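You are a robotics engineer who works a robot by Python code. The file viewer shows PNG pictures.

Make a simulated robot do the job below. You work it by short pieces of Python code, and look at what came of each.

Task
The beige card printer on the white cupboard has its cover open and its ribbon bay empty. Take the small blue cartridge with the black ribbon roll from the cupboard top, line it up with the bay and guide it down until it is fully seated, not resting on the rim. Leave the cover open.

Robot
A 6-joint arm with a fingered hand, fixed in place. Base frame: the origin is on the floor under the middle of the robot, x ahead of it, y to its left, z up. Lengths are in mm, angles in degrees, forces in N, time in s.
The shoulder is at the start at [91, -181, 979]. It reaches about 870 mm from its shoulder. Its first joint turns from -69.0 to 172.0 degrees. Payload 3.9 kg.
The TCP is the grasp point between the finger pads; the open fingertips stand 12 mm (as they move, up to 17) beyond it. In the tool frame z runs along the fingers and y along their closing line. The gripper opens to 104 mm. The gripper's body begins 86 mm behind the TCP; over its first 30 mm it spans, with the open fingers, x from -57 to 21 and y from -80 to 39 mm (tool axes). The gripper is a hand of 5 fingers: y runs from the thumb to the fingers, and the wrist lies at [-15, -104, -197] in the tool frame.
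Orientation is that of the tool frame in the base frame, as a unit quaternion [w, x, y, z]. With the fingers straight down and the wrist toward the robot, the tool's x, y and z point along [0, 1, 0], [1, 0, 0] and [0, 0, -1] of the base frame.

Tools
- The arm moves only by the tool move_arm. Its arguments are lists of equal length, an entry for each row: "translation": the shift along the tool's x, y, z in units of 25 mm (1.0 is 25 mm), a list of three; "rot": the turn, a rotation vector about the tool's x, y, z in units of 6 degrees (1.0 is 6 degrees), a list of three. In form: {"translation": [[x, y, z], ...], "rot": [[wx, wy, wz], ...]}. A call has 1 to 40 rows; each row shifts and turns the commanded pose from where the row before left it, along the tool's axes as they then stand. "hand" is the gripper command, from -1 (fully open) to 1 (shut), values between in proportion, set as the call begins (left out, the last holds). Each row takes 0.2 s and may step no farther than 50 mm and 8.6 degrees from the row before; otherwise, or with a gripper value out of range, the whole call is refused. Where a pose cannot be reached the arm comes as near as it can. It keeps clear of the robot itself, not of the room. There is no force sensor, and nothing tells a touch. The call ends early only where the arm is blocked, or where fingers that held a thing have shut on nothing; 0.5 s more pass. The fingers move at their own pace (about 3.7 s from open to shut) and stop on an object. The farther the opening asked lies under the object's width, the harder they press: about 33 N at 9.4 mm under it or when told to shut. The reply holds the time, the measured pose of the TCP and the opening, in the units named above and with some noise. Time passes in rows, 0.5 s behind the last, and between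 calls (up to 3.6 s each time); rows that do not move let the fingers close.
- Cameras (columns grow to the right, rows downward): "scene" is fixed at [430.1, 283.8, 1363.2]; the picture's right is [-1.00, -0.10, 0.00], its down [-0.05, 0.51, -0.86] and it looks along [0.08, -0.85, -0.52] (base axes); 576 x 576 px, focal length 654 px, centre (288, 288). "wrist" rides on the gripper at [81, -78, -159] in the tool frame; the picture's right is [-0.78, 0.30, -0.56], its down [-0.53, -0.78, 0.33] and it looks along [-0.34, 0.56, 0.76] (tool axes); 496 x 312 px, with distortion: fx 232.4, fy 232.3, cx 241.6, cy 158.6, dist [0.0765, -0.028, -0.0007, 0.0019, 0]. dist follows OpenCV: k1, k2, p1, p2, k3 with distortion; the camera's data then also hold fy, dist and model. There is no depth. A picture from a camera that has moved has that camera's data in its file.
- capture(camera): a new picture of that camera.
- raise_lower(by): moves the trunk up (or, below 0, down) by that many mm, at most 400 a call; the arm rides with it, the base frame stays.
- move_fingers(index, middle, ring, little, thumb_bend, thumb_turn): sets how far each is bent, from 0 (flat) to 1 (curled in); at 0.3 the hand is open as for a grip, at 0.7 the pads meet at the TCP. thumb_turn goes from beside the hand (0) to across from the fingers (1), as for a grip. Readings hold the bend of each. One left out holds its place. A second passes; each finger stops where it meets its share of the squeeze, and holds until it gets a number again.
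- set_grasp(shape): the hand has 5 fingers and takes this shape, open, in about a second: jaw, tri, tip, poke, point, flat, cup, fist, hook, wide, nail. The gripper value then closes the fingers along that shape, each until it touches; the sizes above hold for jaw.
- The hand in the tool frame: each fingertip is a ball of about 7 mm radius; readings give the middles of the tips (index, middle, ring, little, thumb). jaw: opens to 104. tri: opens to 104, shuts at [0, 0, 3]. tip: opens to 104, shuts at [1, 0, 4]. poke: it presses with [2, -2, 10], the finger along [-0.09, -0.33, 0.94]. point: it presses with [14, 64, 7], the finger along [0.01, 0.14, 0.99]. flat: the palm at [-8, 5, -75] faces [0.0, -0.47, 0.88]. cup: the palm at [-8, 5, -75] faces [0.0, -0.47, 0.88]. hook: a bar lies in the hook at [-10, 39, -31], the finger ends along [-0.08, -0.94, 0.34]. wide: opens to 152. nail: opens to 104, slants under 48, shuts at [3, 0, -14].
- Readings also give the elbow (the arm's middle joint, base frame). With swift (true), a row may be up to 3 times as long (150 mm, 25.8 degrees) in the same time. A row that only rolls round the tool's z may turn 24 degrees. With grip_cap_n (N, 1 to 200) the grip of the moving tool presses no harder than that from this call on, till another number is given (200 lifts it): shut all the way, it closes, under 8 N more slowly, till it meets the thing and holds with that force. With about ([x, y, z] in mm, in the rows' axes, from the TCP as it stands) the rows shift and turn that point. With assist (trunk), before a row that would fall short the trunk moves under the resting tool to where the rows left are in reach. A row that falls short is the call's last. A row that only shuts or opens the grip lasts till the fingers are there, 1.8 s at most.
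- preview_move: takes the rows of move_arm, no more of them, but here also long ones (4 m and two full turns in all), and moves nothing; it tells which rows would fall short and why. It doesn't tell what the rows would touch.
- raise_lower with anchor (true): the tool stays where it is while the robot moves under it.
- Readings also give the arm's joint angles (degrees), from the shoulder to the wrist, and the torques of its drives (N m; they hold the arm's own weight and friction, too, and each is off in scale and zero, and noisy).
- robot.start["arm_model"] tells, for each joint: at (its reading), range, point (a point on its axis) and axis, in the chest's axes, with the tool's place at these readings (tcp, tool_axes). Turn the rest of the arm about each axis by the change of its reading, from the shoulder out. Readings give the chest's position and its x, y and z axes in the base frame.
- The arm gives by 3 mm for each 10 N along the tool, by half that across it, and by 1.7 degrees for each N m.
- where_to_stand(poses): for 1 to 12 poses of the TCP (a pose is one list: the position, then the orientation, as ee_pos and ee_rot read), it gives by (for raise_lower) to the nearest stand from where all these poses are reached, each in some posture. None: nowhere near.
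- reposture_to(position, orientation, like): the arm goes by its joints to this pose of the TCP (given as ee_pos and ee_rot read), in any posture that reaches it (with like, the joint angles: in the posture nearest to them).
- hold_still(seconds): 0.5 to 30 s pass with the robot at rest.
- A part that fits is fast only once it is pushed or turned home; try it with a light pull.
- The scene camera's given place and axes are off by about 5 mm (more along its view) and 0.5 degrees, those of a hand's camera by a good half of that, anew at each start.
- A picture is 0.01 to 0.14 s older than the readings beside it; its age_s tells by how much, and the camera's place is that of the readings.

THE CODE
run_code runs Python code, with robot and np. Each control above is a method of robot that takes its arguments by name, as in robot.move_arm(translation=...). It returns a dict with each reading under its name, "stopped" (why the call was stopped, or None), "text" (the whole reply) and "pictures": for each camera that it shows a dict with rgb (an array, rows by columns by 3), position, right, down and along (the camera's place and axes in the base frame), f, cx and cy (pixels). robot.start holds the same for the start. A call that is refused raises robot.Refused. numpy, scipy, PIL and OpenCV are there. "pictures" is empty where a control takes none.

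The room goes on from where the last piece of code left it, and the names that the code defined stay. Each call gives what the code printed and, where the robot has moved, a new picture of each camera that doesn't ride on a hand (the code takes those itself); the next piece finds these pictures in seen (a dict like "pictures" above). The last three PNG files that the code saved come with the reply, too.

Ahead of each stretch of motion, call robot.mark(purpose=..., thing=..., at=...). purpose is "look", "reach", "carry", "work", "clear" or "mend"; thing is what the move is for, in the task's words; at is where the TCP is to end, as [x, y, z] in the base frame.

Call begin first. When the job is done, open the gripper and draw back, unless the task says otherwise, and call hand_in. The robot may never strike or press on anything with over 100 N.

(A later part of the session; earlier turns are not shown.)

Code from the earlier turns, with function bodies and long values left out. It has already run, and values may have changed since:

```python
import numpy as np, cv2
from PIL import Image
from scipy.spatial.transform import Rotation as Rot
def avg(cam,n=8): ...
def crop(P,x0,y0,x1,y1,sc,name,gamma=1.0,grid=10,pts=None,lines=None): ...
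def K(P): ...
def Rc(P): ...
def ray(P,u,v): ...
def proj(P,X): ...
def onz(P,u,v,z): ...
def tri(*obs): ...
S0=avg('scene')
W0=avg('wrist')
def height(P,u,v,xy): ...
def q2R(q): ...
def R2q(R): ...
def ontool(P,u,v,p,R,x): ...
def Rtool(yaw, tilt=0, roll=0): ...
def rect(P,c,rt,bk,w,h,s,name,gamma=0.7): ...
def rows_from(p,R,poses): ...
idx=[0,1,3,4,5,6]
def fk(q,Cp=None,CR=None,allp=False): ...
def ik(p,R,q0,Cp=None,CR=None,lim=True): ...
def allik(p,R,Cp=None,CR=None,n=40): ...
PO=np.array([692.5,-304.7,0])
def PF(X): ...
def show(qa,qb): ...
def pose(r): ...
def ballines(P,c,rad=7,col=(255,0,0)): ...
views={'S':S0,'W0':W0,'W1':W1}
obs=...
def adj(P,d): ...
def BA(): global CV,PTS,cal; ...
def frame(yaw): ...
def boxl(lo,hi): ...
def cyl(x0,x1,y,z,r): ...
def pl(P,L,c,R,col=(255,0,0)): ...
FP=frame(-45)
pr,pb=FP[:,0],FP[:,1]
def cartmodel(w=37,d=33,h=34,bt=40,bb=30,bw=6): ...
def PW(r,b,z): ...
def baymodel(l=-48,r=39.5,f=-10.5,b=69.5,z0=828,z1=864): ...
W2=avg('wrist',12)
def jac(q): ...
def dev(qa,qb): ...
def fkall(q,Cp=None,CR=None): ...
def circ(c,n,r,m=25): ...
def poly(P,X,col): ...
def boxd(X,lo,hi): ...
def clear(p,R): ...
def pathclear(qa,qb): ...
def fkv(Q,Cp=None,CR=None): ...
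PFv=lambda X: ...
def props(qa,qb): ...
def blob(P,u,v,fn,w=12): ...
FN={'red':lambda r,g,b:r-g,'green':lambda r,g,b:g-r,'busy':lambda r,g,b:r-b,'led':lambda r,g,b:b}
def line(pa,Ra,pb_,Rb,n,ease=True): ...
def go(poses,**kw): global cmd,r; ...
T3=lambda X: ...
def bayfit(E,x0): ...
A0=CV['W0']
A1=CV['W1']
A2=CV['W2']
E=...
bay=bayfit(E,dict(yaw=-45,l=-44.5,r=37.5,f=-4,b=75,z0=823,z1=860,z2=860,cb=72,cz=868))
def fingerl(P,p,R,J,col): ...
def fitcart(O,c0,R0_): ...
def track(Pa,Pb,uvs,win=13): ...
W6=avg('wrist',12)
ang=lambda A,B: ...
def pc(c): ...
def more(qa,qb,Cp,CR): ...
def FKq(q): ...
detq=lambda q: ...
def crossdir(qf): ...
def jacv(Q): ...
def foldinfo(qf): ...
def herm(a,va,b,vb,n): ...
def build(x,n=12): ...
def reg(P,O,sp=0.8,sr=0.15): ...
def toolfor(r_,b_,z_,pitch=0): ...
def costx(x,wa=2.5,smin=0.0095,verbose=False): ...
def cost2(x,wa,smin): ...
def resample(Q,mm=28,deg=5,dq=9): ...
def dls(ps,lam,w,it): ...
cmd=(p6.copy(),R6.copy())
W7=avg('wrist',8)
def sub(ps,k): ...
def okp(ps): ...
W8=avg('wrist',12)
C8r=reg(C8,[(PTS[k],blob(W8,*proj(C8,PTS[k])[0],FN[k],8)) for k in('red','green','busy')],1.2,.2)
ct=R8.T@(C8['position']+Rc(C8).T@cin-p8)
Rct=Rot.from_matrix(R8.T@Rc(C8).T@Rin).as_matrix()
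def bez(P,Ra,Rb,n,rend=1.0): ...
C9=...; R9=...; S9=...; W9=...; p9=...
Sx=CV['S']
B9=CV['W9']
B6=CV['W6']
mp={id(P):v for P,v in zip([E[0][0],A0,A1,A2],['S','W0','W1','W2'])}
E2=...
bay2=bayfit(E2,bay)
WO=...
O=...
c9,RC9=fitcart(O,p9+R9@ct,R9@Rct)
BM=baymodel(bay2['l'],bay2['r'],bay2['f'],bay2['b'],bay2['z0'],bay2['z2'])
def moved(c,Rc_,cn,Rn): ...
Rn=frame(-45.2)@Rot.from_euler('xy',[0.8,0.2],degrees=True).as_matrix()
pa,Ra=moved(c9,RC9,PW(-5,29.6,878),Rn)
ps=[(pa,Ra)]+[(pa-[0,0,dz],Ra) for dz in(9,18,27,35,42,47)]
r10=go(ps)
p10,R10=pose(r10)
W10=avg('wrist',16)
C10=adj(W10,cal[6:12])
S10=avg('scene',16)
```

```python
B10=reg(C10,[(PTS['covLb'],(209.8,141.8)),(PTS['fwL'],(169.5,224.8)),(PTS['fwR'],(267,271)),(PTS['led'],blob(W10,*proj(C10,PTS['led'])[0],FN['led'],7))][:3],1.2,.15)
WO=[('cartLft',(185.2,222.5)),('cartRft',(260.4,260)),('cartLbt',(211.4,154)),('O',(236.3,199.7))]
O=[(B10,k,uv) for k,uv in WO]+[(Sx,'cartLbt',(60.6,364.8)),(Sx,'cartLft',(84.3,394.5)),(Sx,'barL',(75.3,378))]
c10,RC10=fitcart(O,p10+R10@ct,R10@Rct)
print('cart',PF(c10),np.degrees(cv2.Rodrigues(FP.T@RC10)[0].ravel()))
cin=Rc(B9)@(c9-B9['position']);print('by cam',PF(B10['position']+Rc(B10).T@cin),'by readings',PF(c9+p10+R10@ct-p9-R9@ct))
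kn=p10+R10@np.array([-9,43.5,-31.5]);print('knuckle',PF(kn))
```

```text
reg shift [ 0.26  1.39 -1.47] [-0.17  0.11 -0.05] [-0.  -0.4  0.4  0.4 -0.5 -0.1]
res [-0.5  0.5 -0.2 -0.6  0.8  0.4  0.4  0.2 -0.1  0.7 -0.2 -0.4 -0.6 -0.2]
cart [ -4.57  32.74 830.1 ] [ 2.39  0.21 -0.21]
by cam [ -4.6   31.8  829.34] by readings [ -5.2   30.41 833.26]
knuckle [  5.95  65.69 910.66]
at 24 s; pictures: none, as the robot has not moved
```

```python
pa,Ra=cmd
robot.mark(purpose='work',thing='small blue cartridge into the ribbon bay',at=(p10-2.3*pb-[0,0,13]).tolist())
ps=[(pa-db*pb-[0,0,dz],Ra) for db,dz in((1.3,4),(2.3,8),(2.3,11),(2.3,13),(2.3,15))]
r11=go(ps);p11,R11=pose(r11)
W11=avg('wrist',16);C11=adj(W11,cal[6:12]);S11=avg('scene',16)
crop(W11,130,110,330,312,6,'a.png',0.5)
crop(S11,10,290,190,440,6,'b.png',0.6)
print(track(W10,W11,[(236.3,199.7),(225,192),(185.2,222.5),(211.4,154)]).T)
def wrench(ra,rb):
    q=np.array(rb['joint angles'])[idx];J=jacv(q)[0][:3]*.3;dt=(np.array(rb['joint torques'])-np.array(ra['joint torques']))[idx]
    w=np.array([.3,.4,1,2,2,2]);return dt,FP.T@-np.linalg.lstsq(J.T*w[:,None],dt*w,rcond=None)[0]
print(wrench(r10,r11))
```

```text
None time: 25.4
ee_pos: [714.6, -317.3, 859.4]
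ee_rot: [0.059, 0.926, 0.371, 0.031]
grip_width: 10.5
shape: tri
bend: [0.66, 0.66, 1.0, 1.0, 0.68, 1.0]
fingertips: [[9.1, 12.8, 3.2], [-9.9, 13.9, 3.1], [-24.2, -5.3, -64.7], [-36.6, -6.7, -69.1], [-0.1, -8.5, 1.9]]
joint angles: [57.5, 0.1, 0.0, 52.7, -31.7, -72.2, 47.7]
joint torques: [18.28, 1.0, 0.07, 5.58, -0.93, 0.43, 0.03]
elbow: [316.2, -182.7, 963.0]
joints allow a turn about the tool's z of: [30.0, -90.0]
trunk travel left (down, up): [-257.0, 200.0]
chest position: [0.4, -2.1, 1152.7]
chest axes: [[0.9942, 0.0002, -0.1077], [0.0, 1.0, 0.002], [0.1077, -0.002, 0.9942]]
err [ 3.99 -1.16  2.6 ] [-0.24 -0.13 -0.12]
[[   0.2     0.29    8.77   30.81]
 [  -0.16   -0.23  -27.4  -143.33]]
(array([-1.85,  0.06, -1.08,  0.42, -0.33, -0.01]), array([-0.11,  0.17,  2.82]))
at 25 s; pictures: scene, a.png, b.png
```

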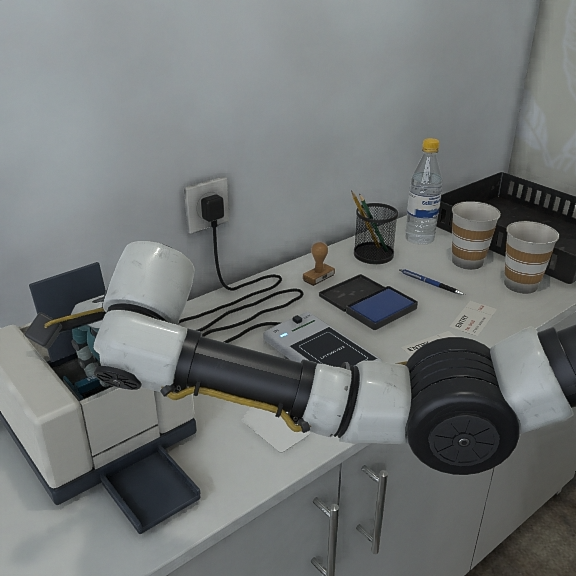

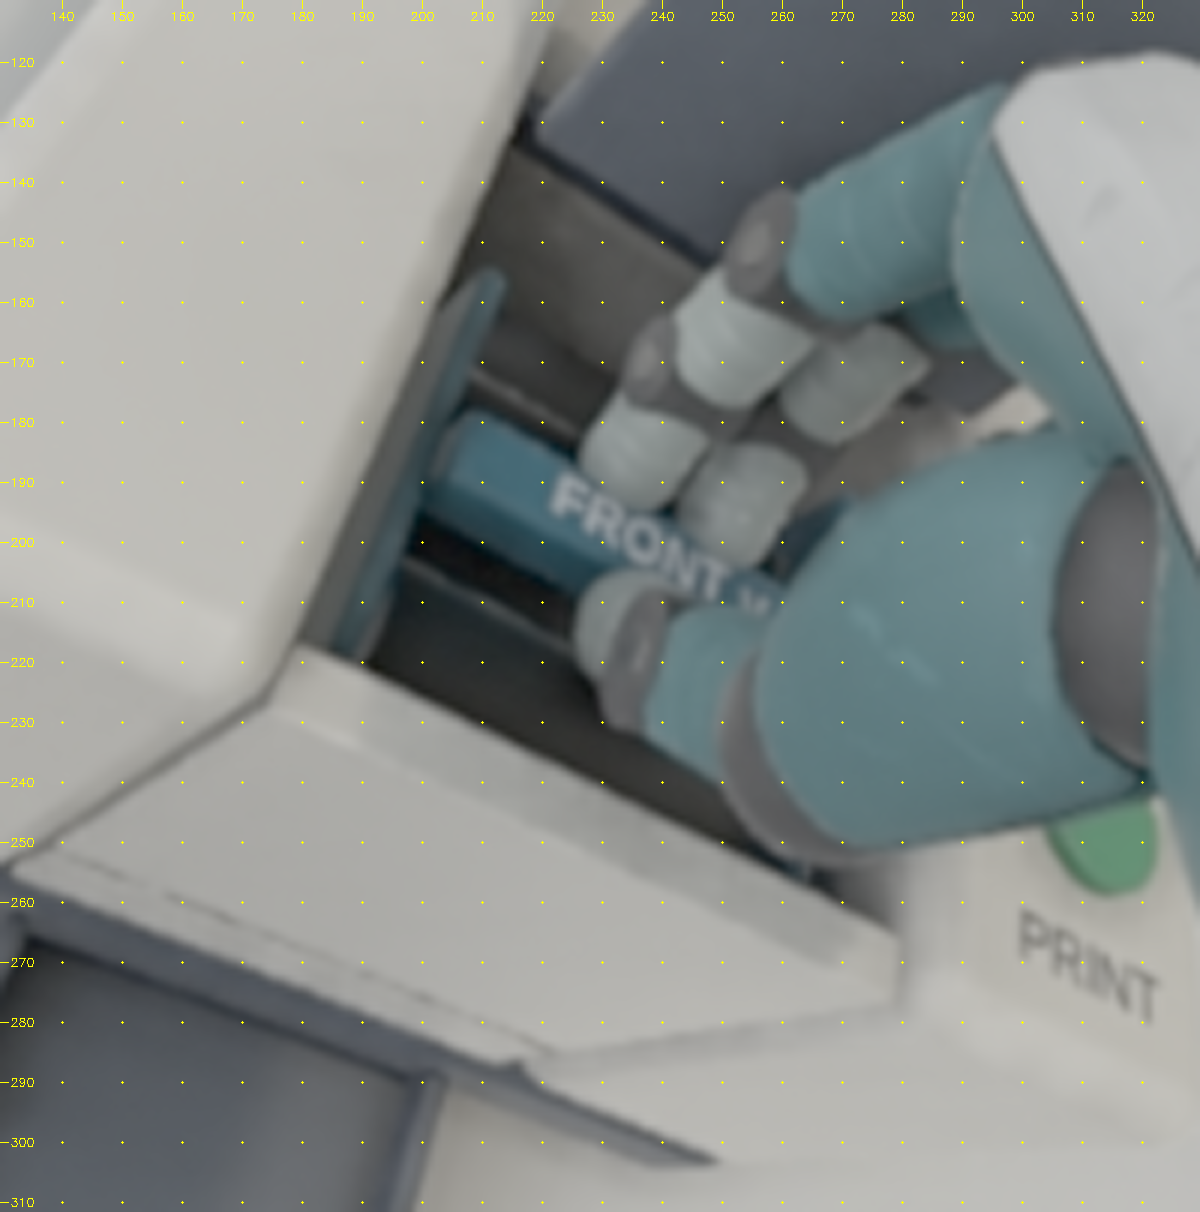

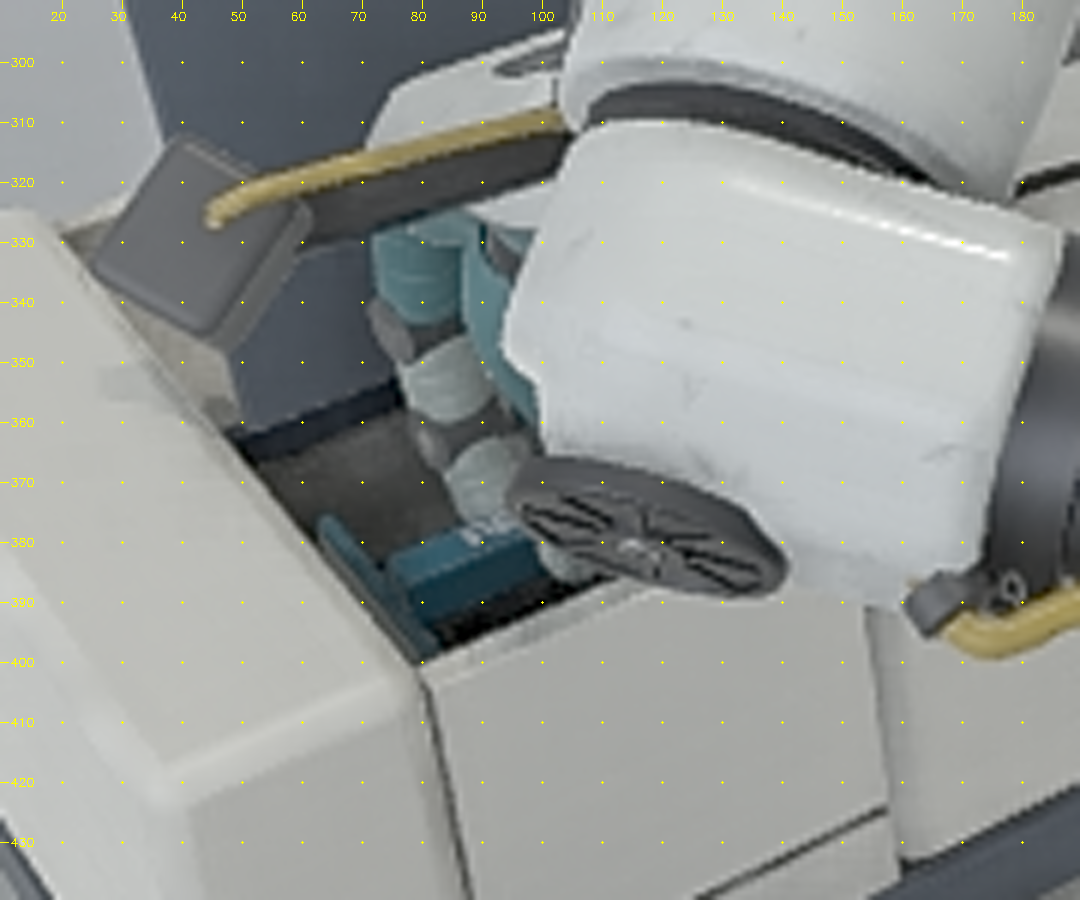

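```python
pa,Ra=cmd
r12=go([(pa-[0,0,1.5],Ra),(pa-[0,0,3],Ra)]);p12,R12=pose(r12)
W12=avg('wrist',16);C12=adj(W12,cal[6:12]);S12=avg('scene',16)
crop(W12,130,110,330,312,6,'a.png',0.5)
crop(S12,10,290,190,440,6,'b.png',0.6)
print('cart',track(W11,W12,[(236.3,199.7),(225,192),(211.4,155)]).T,'printer',track(W11,W12,[(219,132),(180,217),(310,270)]).T)
print('scene',track(S11,S12,[(64,376),(78,388),(91,378)],9).T)
print(wrench(r10,r12))
```

```text
None time: 26.0
ee_pos: [714.8, -317.3, 859.1]
ee_rot: [0.06, 0.926, 0.37, 0.034]
grip_width: 10.5
shape: tri
bend: [0.66, 0.66, 1.0, 1.0, 0.68, 1.0]
fingertips: [[9.1, 12.0, 2.5], [-9.9, 13.9, 3.1], [-24.2, -5.3, -64.7], [-36.6, -6.7, -69.1], [-0.1, -8.5, 1.9]]
joint angles: [57.5, 0.1, 0.0, 52.4, -31.9, -71.8, 47.9]
joint torques: [15.5, -0.39, 0.04, 4.35, -0.48, 0.36, 0.02]
elbow: [316.2, -182.7, 963.0]
joints allow a turn about the tool's z of: [30.0, -90.0]
trunk travel left (down, up): [-257.0, 200.0]
chest position: [0.6, -2.4, 1152.2]
chest axes: [[0.9943, 0.0002, -0.107], [0.0, 1.0, 0.0017], [0.107, -0.0017, 0.9943]]
err [ 4.19 -1.16  5.3 ] [-0.22 -0.49 -0.21]
cart [[ 0.19  0.21  0.12]
 [-0.09 -0.    0.03]] printer [[ 0.2   0.34  0.61]
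 [-0.11  0.1   0.17]]
scene [[-0.1  -0.05 -0.14]
 [-0.15  0.03  0.01]]
(array([-4.63, -1.33, -2.31,  0.87, -0.4 , -0.02]), array([ 1.  , -0.14,  6.11]))
at 26 s; pictures: scene, a.png, b.png
```

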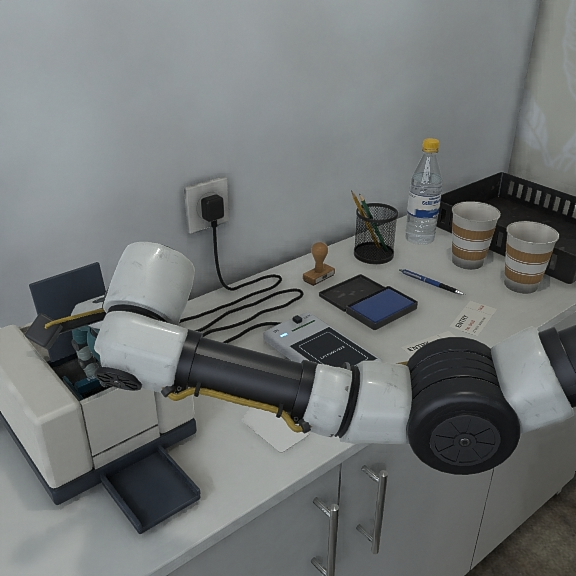

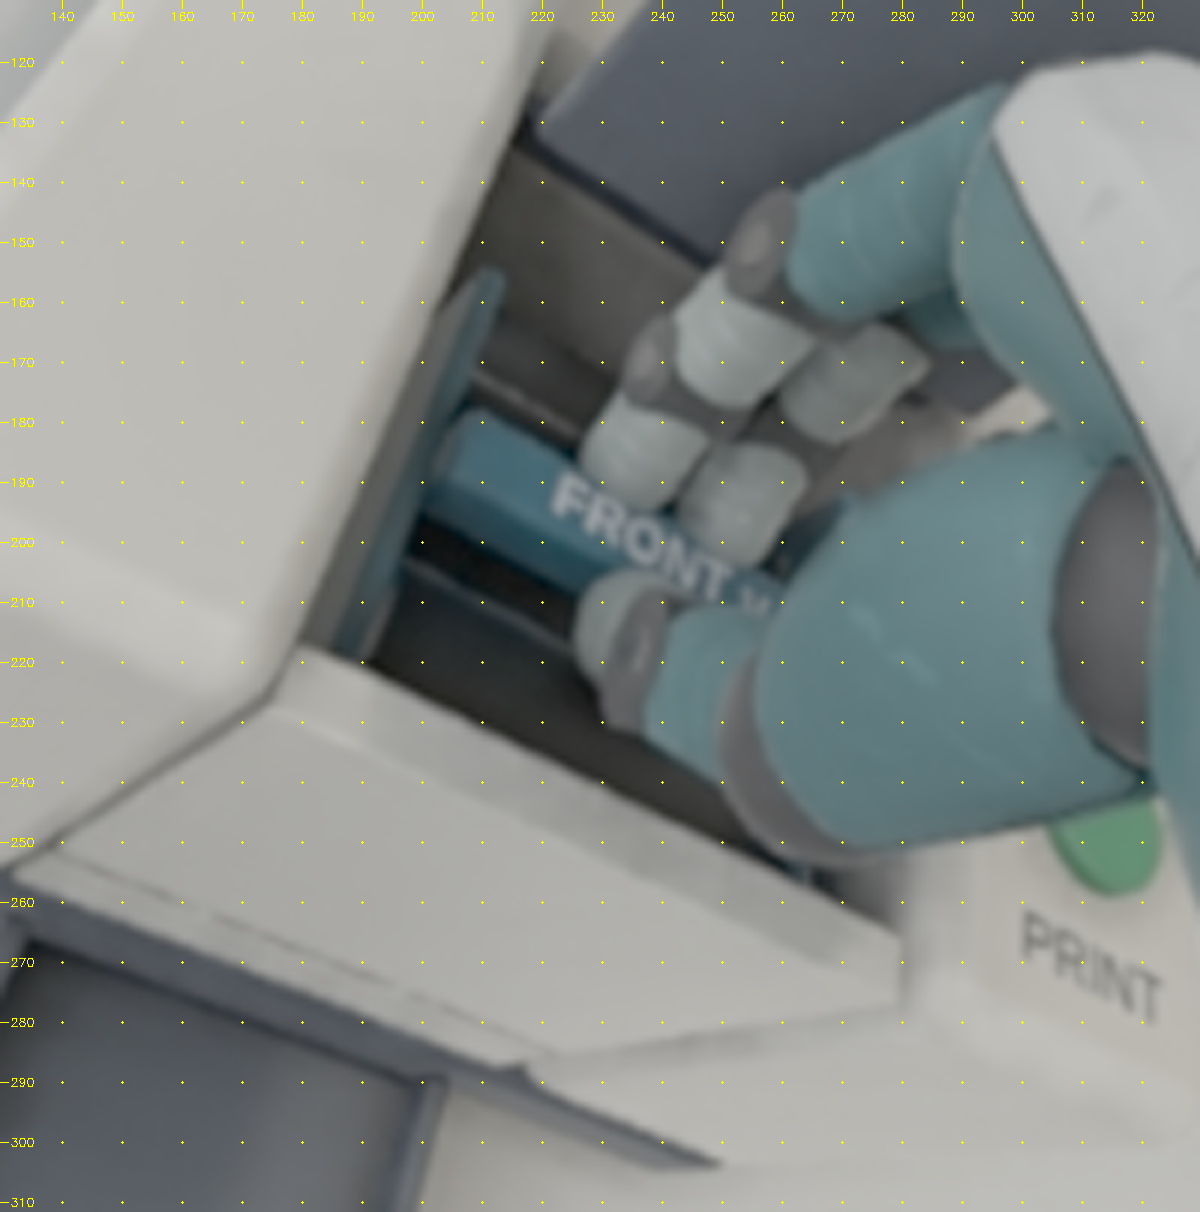

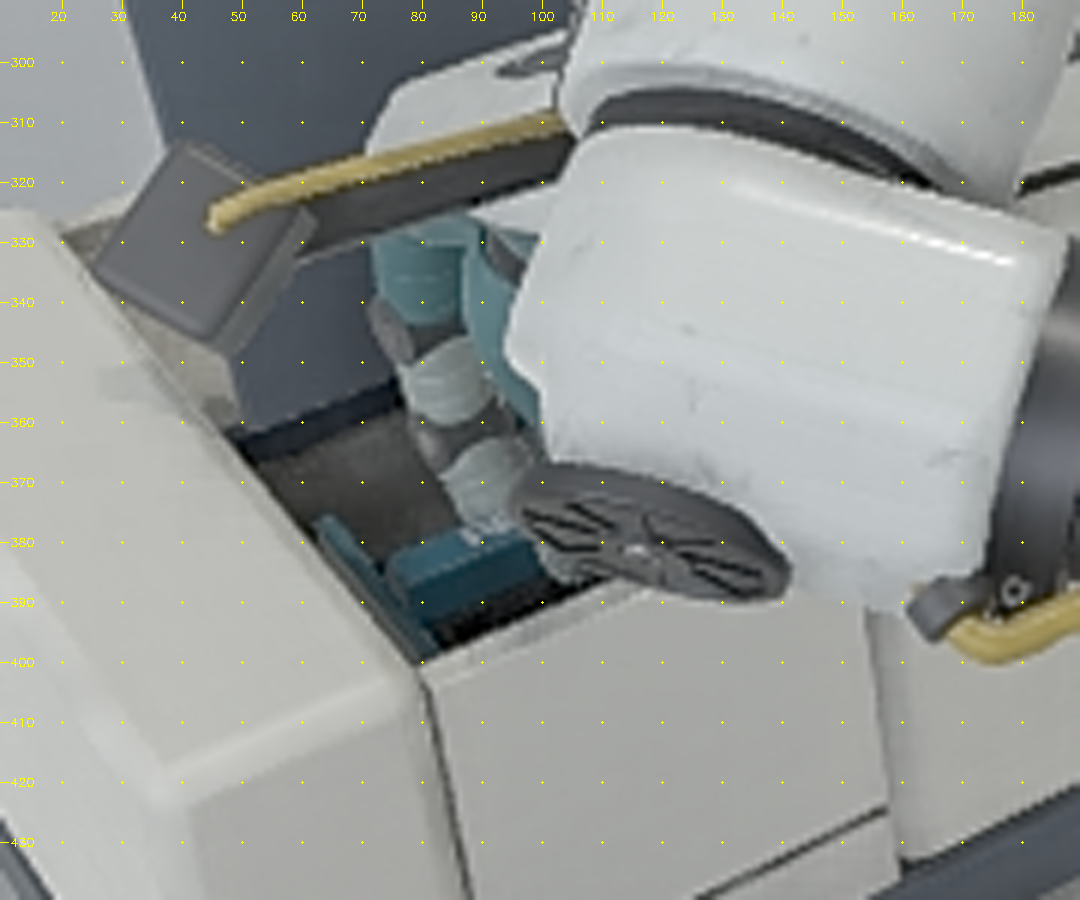

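```python
B12=reg(C12,[(PTS['covLb'],(218.3,132.3)),(PTS['fwL'],(179.3,216.3)),(PTS['fwR'],(279.3,265.7))],1.2,.15)
X,e=tri((Sx,63.7,375.6),(B12,211.7,154.4));print('plate top',PF(X),e,'-> bottom',X[2]-34,'floor',bay2['z0'])
if abs(X[2]-34-bay2['z0'])<4:
    pa,Ra=cmd
    robot.mark(purpose='clear',thing='small blue cartridge',at=PW(30,-90,1010).tolist())
    ps=[(pa-db*pb+[0,0,dz],Ra) for db,dz in((0,2),(0,3.5),(0,4.5),(0,9),(0,19),(2,36),(8,58),(18,80))]
    r13=go(ps,hand=0.62);p13,R13=pose(r13)
    W13=avg('wrist',16);C13=adj(W13,cal[6:12]);S13=avg('scene',16)
    crop(W13,110,90,330,312,5,'a.png',0.5)
    crop(S13,10,250,190,440,6,'b.png',0.6)
    print('scene',track(S12,S13,[(64,376),(78,388)],9).T)
```

```text
reg shift [-0.3   1.26 -0.53] [-0.2   0.11 -0.06] [-0.  -0.5  0.4  0.3 -0.4 -0. ]
plate top [-39.97  63.26 849.87] [array([-0.4,  0.1]), array([0.5, 0.3])] -> bottom 815.8714022924042 floor 818.2498987674313
None time: 28.1
ee_pos: [699.0, -303.8, 935.0]
ee_rot: [0.059, 0.927, 0.37, 0.032]
grip_width: 18.6
shape: tri
bend: [0.63, 0.62, 0.95, 0.97, 0.63, 1.0]
fingertips: [[8.2, 15.5, 4.3], [-9.2, 16.6, 4.1], [-25.8, -7.3, -56.0], [-36.8, -8.5, -61.4], [0.1, -17.0, 3.7]]
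joint angles: [60.4, -1.6, 0.0, 62.6, -31.9, -83.6, 41.7]
joint torques: [20.26, 0.89, 0.1, 6.16, -1.07, 0.71, 0.0]
elbow: [323.8, -173.2, 982.0]
joints allow a turn about the tool's z of: [40.0, -110.0]
trunk travel left (down, up): [-257.0, 200.0]
chest position: [0.6, -2.4, 1151.8]
chest axes: [[0.9941, 0.0002, -0.1081], [0.0, 1.0, 0.002], [0.1081, -0.002, 0.9941]]
err [ 1.12 -0.39  1.2 ] [-0.19 -0.24 -0.26]
scene [[0.47 0.51]
 [0.33 0.65]]
at 28 s; pictures: scene, a.png, b.png
```

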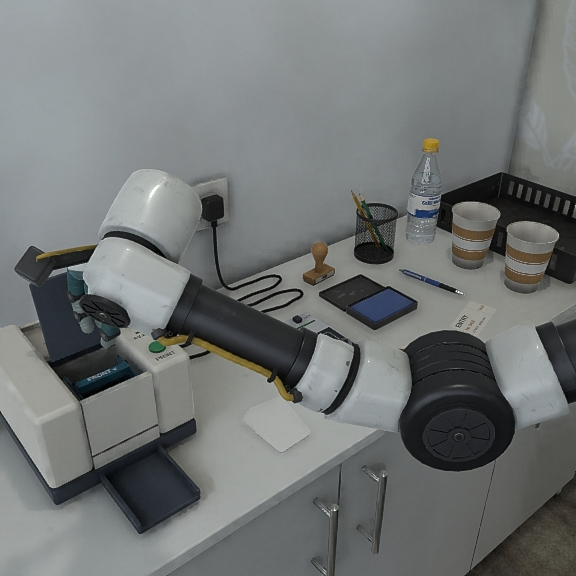

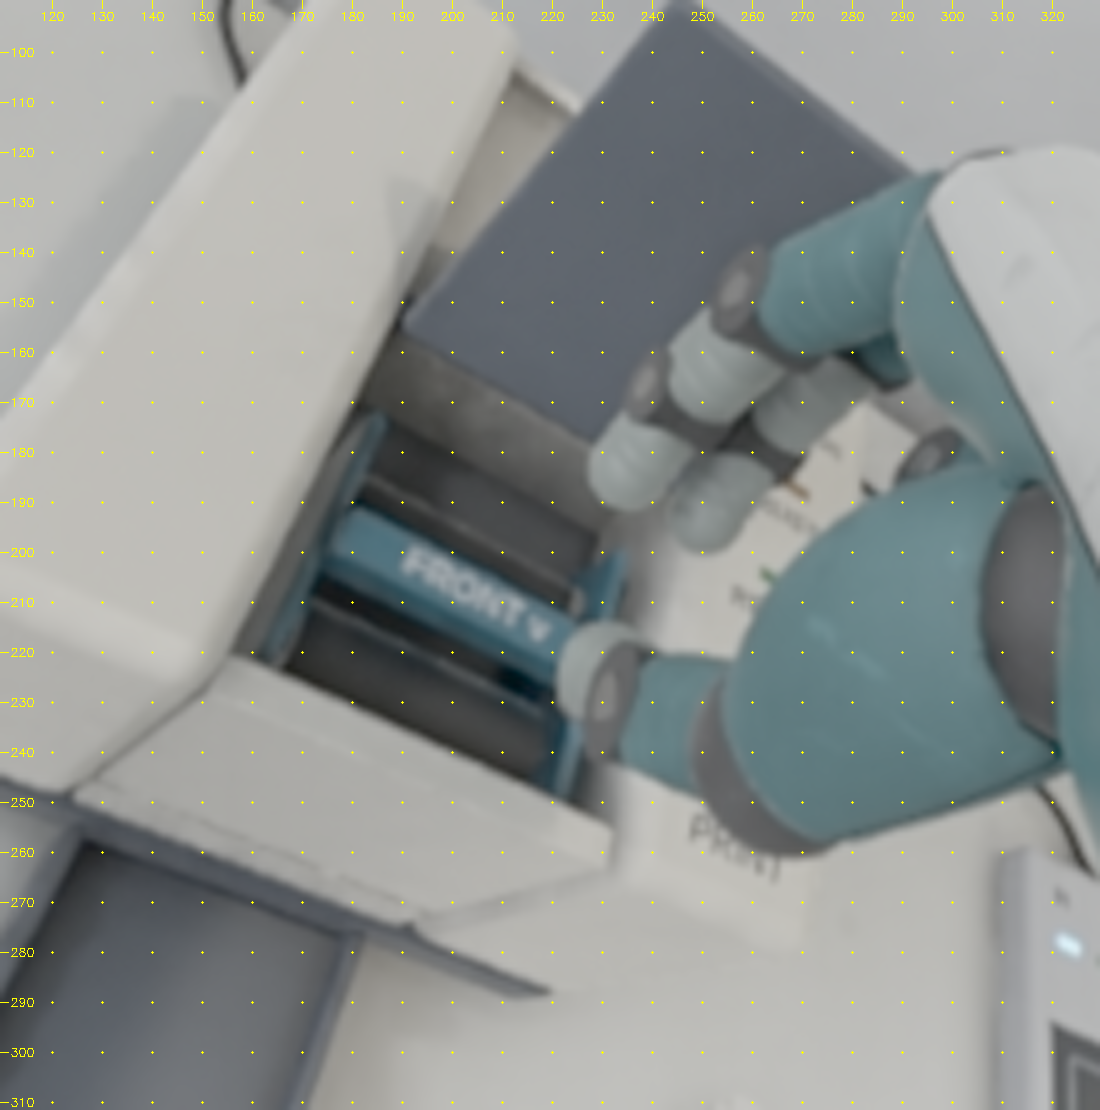

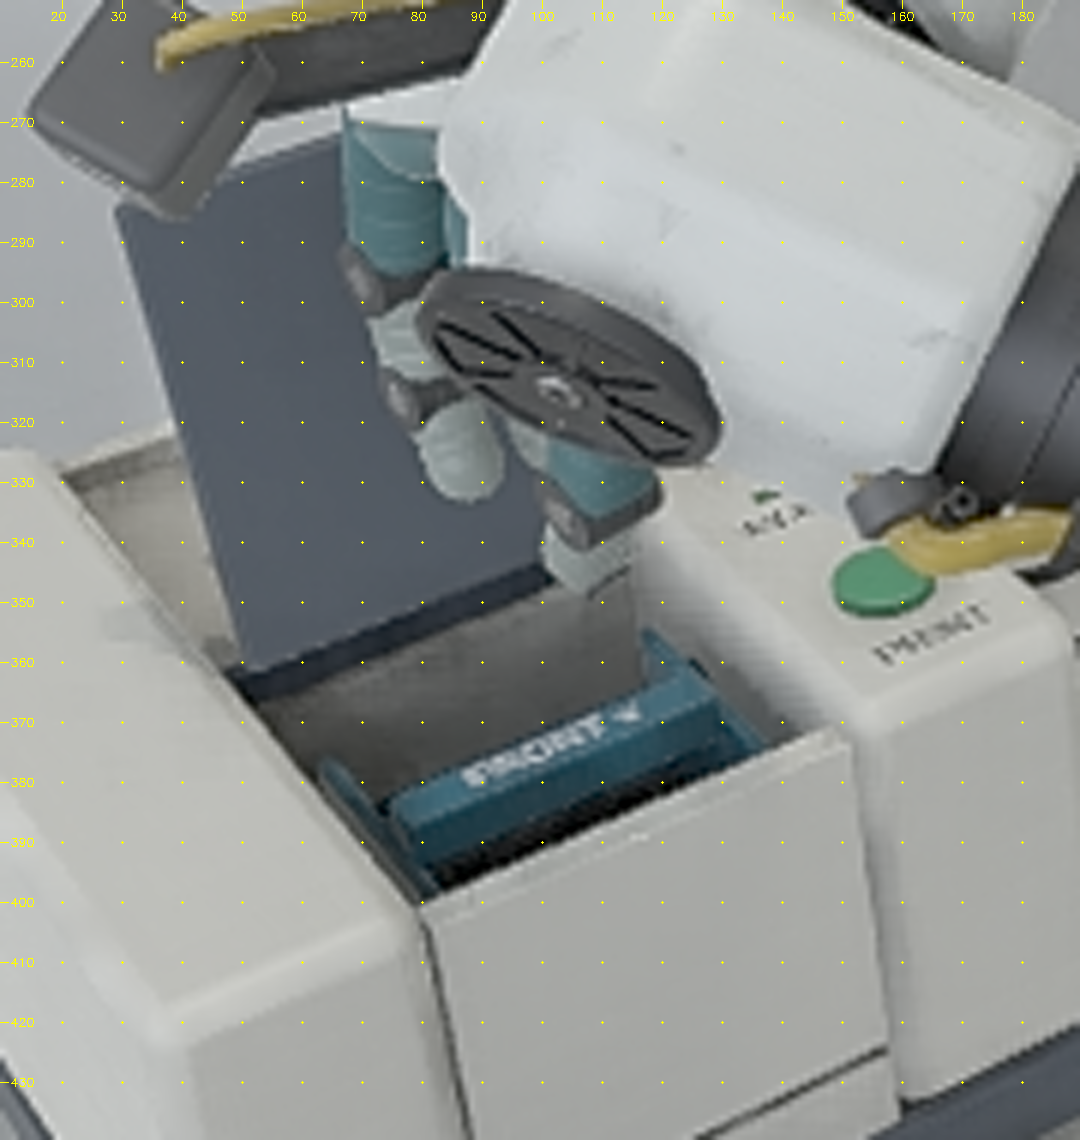

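```python
B13=reg(C13,[(PTS['covLb'],(190,155)),(PTS['fwL'],(155.5,219.7)),(PTS['fwR'],(231.8,256)),(PTS['led'],blob(W13,323,278,FN['led'],7))],1.2,.15)
O=[(B13,'cartLbt',(185.3,172.5)),(B13,'cartRbt',(233.7,199.5)),(B13,'V',(217,215.7)),(B13,'O',(202.7,207.7)),(Sx,'cartLbt',(64,376.2)),(Sx,'cartRbt',(117.5,354.3)),(Sx,'V',(113.7,368.7)),(Sx,'barL',(78.5,388.5))]
c13,RC13=fitcart(O,PW(-5,29,817),FP)
print('cart',PF(c13),np.degrees(cv2.Rodrigues(FP.T@RC13)[0].ravel()))
crop(W13,245,160,305,220,16,'a.png',1.0,pts=proj(B13,[PTS[k] for k in('red','busy','green')]))
pa,Ra=cmd
ps=bez([pa,pa-25*pb+[0,0,35],PW(55,-85,1000)],Ra,Rtool(-45,14),13)
print(okp(ps))
```

```text
reg shift [-0.15  1.25 -0.79] [ 0.15 -0.03  0.02] [-0.4  0.   0.3  0.3 -0.  -0.7  0.   0.5]
res [ 0.1  0.2  0.4  0.3  0.  -0.2 -0.  -0.  -0.2  0.1 -0.6  0.1  0.6  0.1 -0.3 -0. ]
cart [ -4.23  29.26 815.42] [1.61 0.34 0.1 ]
(True, 'every row is in reach')
at 28 s; pictures: scene, a.png
```

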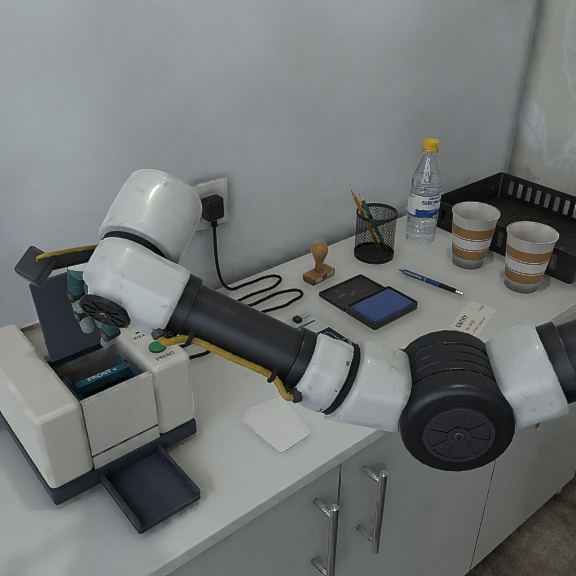

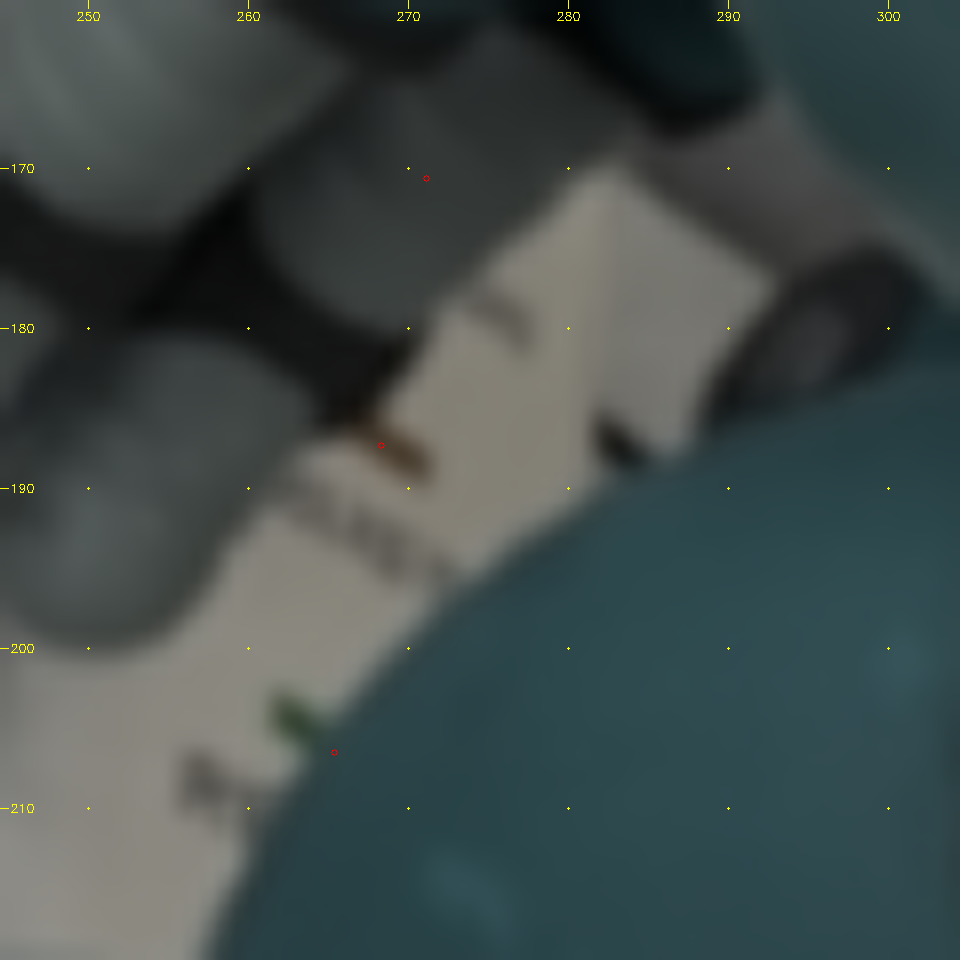

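```python
def camat(p,R):
    Q=dict(C13);D=R@R13.T;Q['position']=p+D@(C13['position']-p13)
    for k in('right','down','along'): Q[k]=D@C13[k]
    return Q
pe=PW(85,-80,985);Re=Rtool(-45,14)
print(proj(camat(pe,Re),[PTS['red'],c13]))
ps=bez([pa,pa-30*pb+[0,0,35],pe],Ra,Re,13)
o=okp(ps);print(o)
if o[0]:
    robot.mark(purpose='clear',thing='card printer',at=pe.tolist())
    r14=go(ps,hand=-1)
    W14=avg('wrist',12);S14=avg('scene',12)
    crop(W14,40,20,320,260,4,'a.png',0.7,grid=0)
    crop(S14,0,250,200,450,6,'b.png',0.7,grid=0)
    print('shift of things',track(S0,S14,[(29,285),(98,262),(157,346),(57,502),(140,531),(283,335),(337,379),(319,250),(374,322),(464,293),(281,450),(415,348)],13).T)
```

```text
[[210.71 131.57]
 [134.58 162.05]]
(True, 'every row is in reach')
None time: 31.2
ee_pos: [577.7, -310.5, 984.0]
ee_rot: [0.114, 0.918, 0.378, 0.047]
grip_width: 96.2
shape: tri
bend: [0.31, 0.3, 0.95, 0.96, 0.34, 0.97]
fingertips: [[9.1, 59.2, 2.7], [-8.9, 58.3, 4.9], [-24.4, -6.9, -55.3], [-36.8, -8.5, -61.4], [0.0, -58.8, 2.1]]
joint angles: [45.9, -4.0, 0.0, 101.2, -38.1, -97.6, 26.2]
joint torques: [15.49, -0.18, 0.11, 5.0, -0.9, 0.78, -0.03]
elbow: [273.9, -158.7, 915.1]
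joints allow a turn about the tool's z of: [50.0, -110.0]
trunk travel left (down, up): [-257.0, 200.0]
chest position: [0.6, -1.9, 1152.4]
chest axes: [[0.9942, 0.0002, -0.1076], [0.0, 1.0, 0.002], [0.1076, -0.002, 0.9942]]
err [ 1.87 -2.26 -1.  ] [-0.11 -0.12 -0.24]
shift of things [[ -0.01   0.01   0.13  -0.01   0.     0.03   0.05   5.29   4.35   0.18  -0.01  -0.  ]
 [ -0.01  -0.03   0.04   0.01  -0.01  -0.01   0.03 -12.92  81.65   0.07  -0.05  -0.  ]]
at 32 s; pictures: scene, a.png, b.png
```

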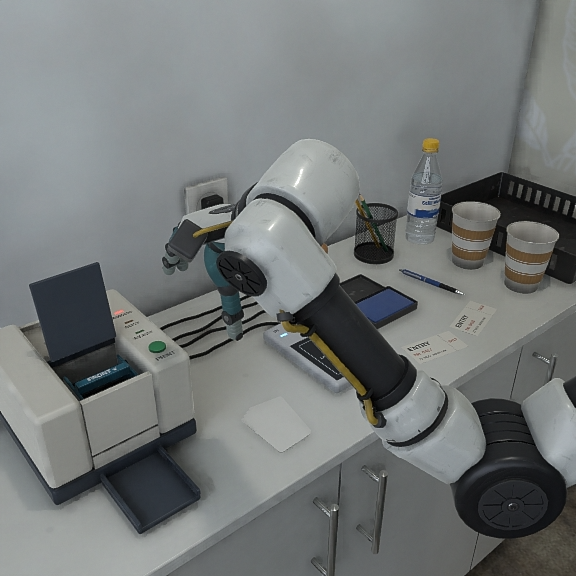

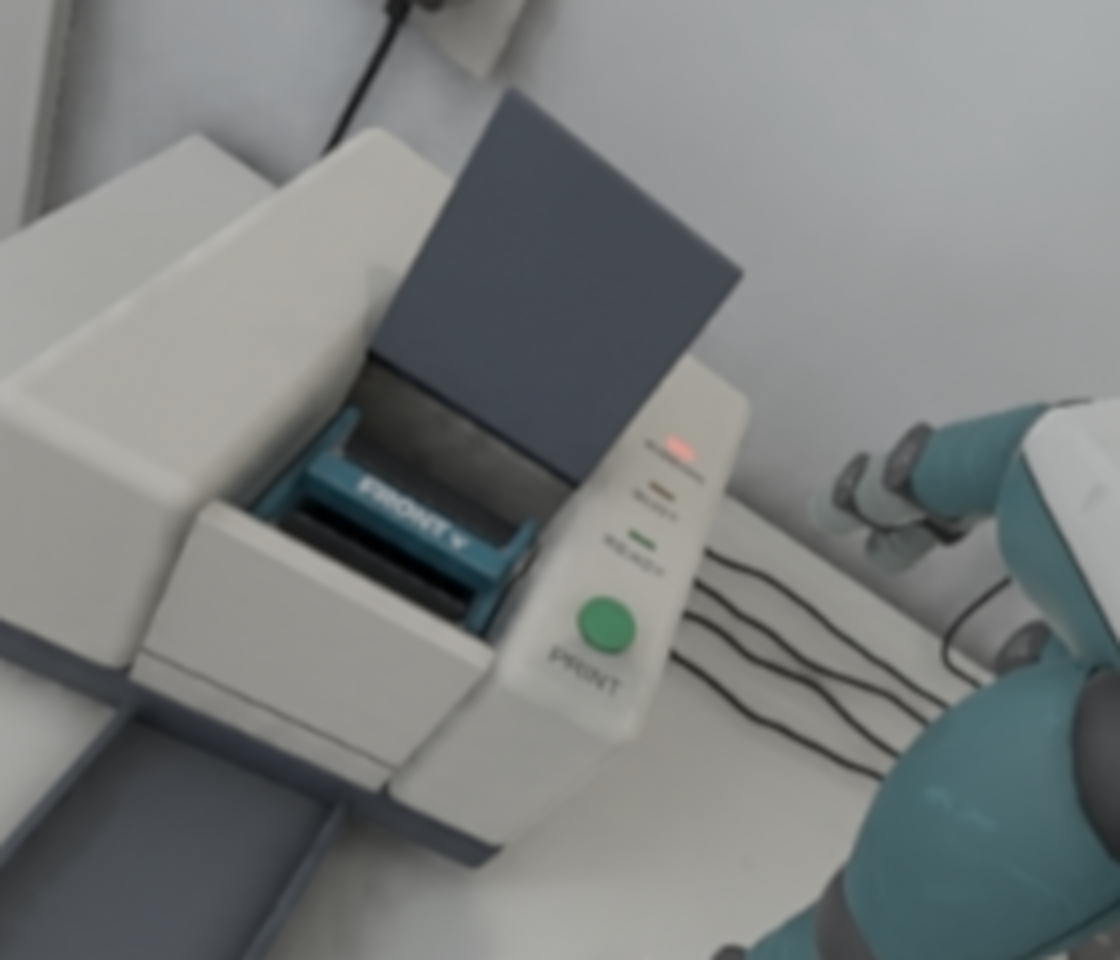

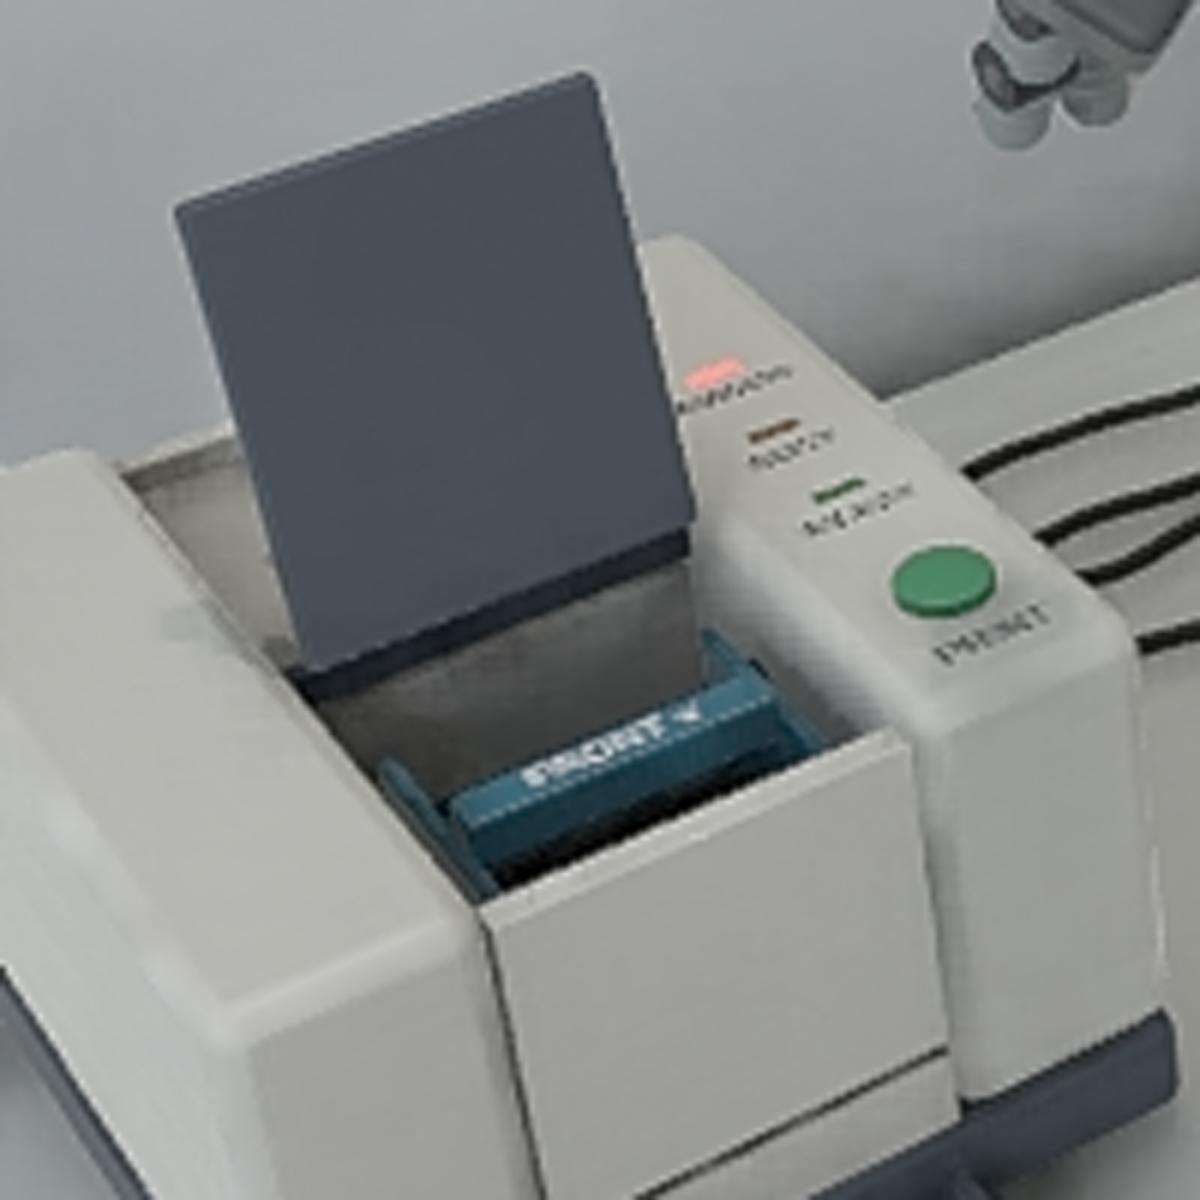

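```python
p14,R14=pose(r14);C14=adj(W14,cal[6:12])
B14=reg(C14,[(PTS[k],blob(W14,*proj(C14,PTS[k])[0],FN[k],6)) for k in('red','green','busy')]+[(PTS['covL'],(167.3,41.5)),(PTS['covR'],(225.5,87.5)),(PTS['covLb'],(131.7,106.5)),(PTS['btn'],(191.4,175.6))],1.2,.15)
up=np.array([0,0,1.])
ims=[]
for P,rgb in((Sx,S0['rgb']),(Sx,S9['rgb']),(Sx,S14['rgb']),(B13,W13['rgb']),(B14,W14['rgb']),(B9,W9['rgb'])):
    Q=dict(P);Q['rgb']=rgb;rect(Q,PW(38.5,40,840),-pb,up,55,35,5,'t.png',0.6);ims.append(np.array(Image.open('t.png')))
Image.fromarray(np.vstack([np.hstack(ims[i:i+2]) for i in(0,2,4)])).save('a.png')
ims=[]
for P,rgb in((CV['W0'],W0['rgb']),(CV['W2'],W2['rgb']),(B6,W6['rgb']),(B14,W14['rgb']),(adj(W7,cal[6:12]),W7['rgb']),(C8r,W8['rgb'])):
    Q=dict(P);Q['rgb']=rgb;rect(Q,PW(-48.7,40,840),pb,up,55,35,5,'t.png',0.5);ims.append(np.array(Image.open('t.png')))
Image.fromarray(np.vstack([np.hstack(ims[i:i+2]) for i in(0,2,4)])).save('b.png')
import os;os.remove('t.png')
W14=avg('wrist',32);crop(W14,85,95,200,200,10,'c.png',0.5)
```

```text
reg shift [-0.38 -1.84  1.44] [-0.02  0.12 -0.16] [ 0.1  0.2  0.1  0.1  0.   0.3 -0.3 -0.2  0.2  0.8 -0.4 -0.8  0.5 -0.2]
at 35 s; pictures: a.png, b.png, c.png
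```

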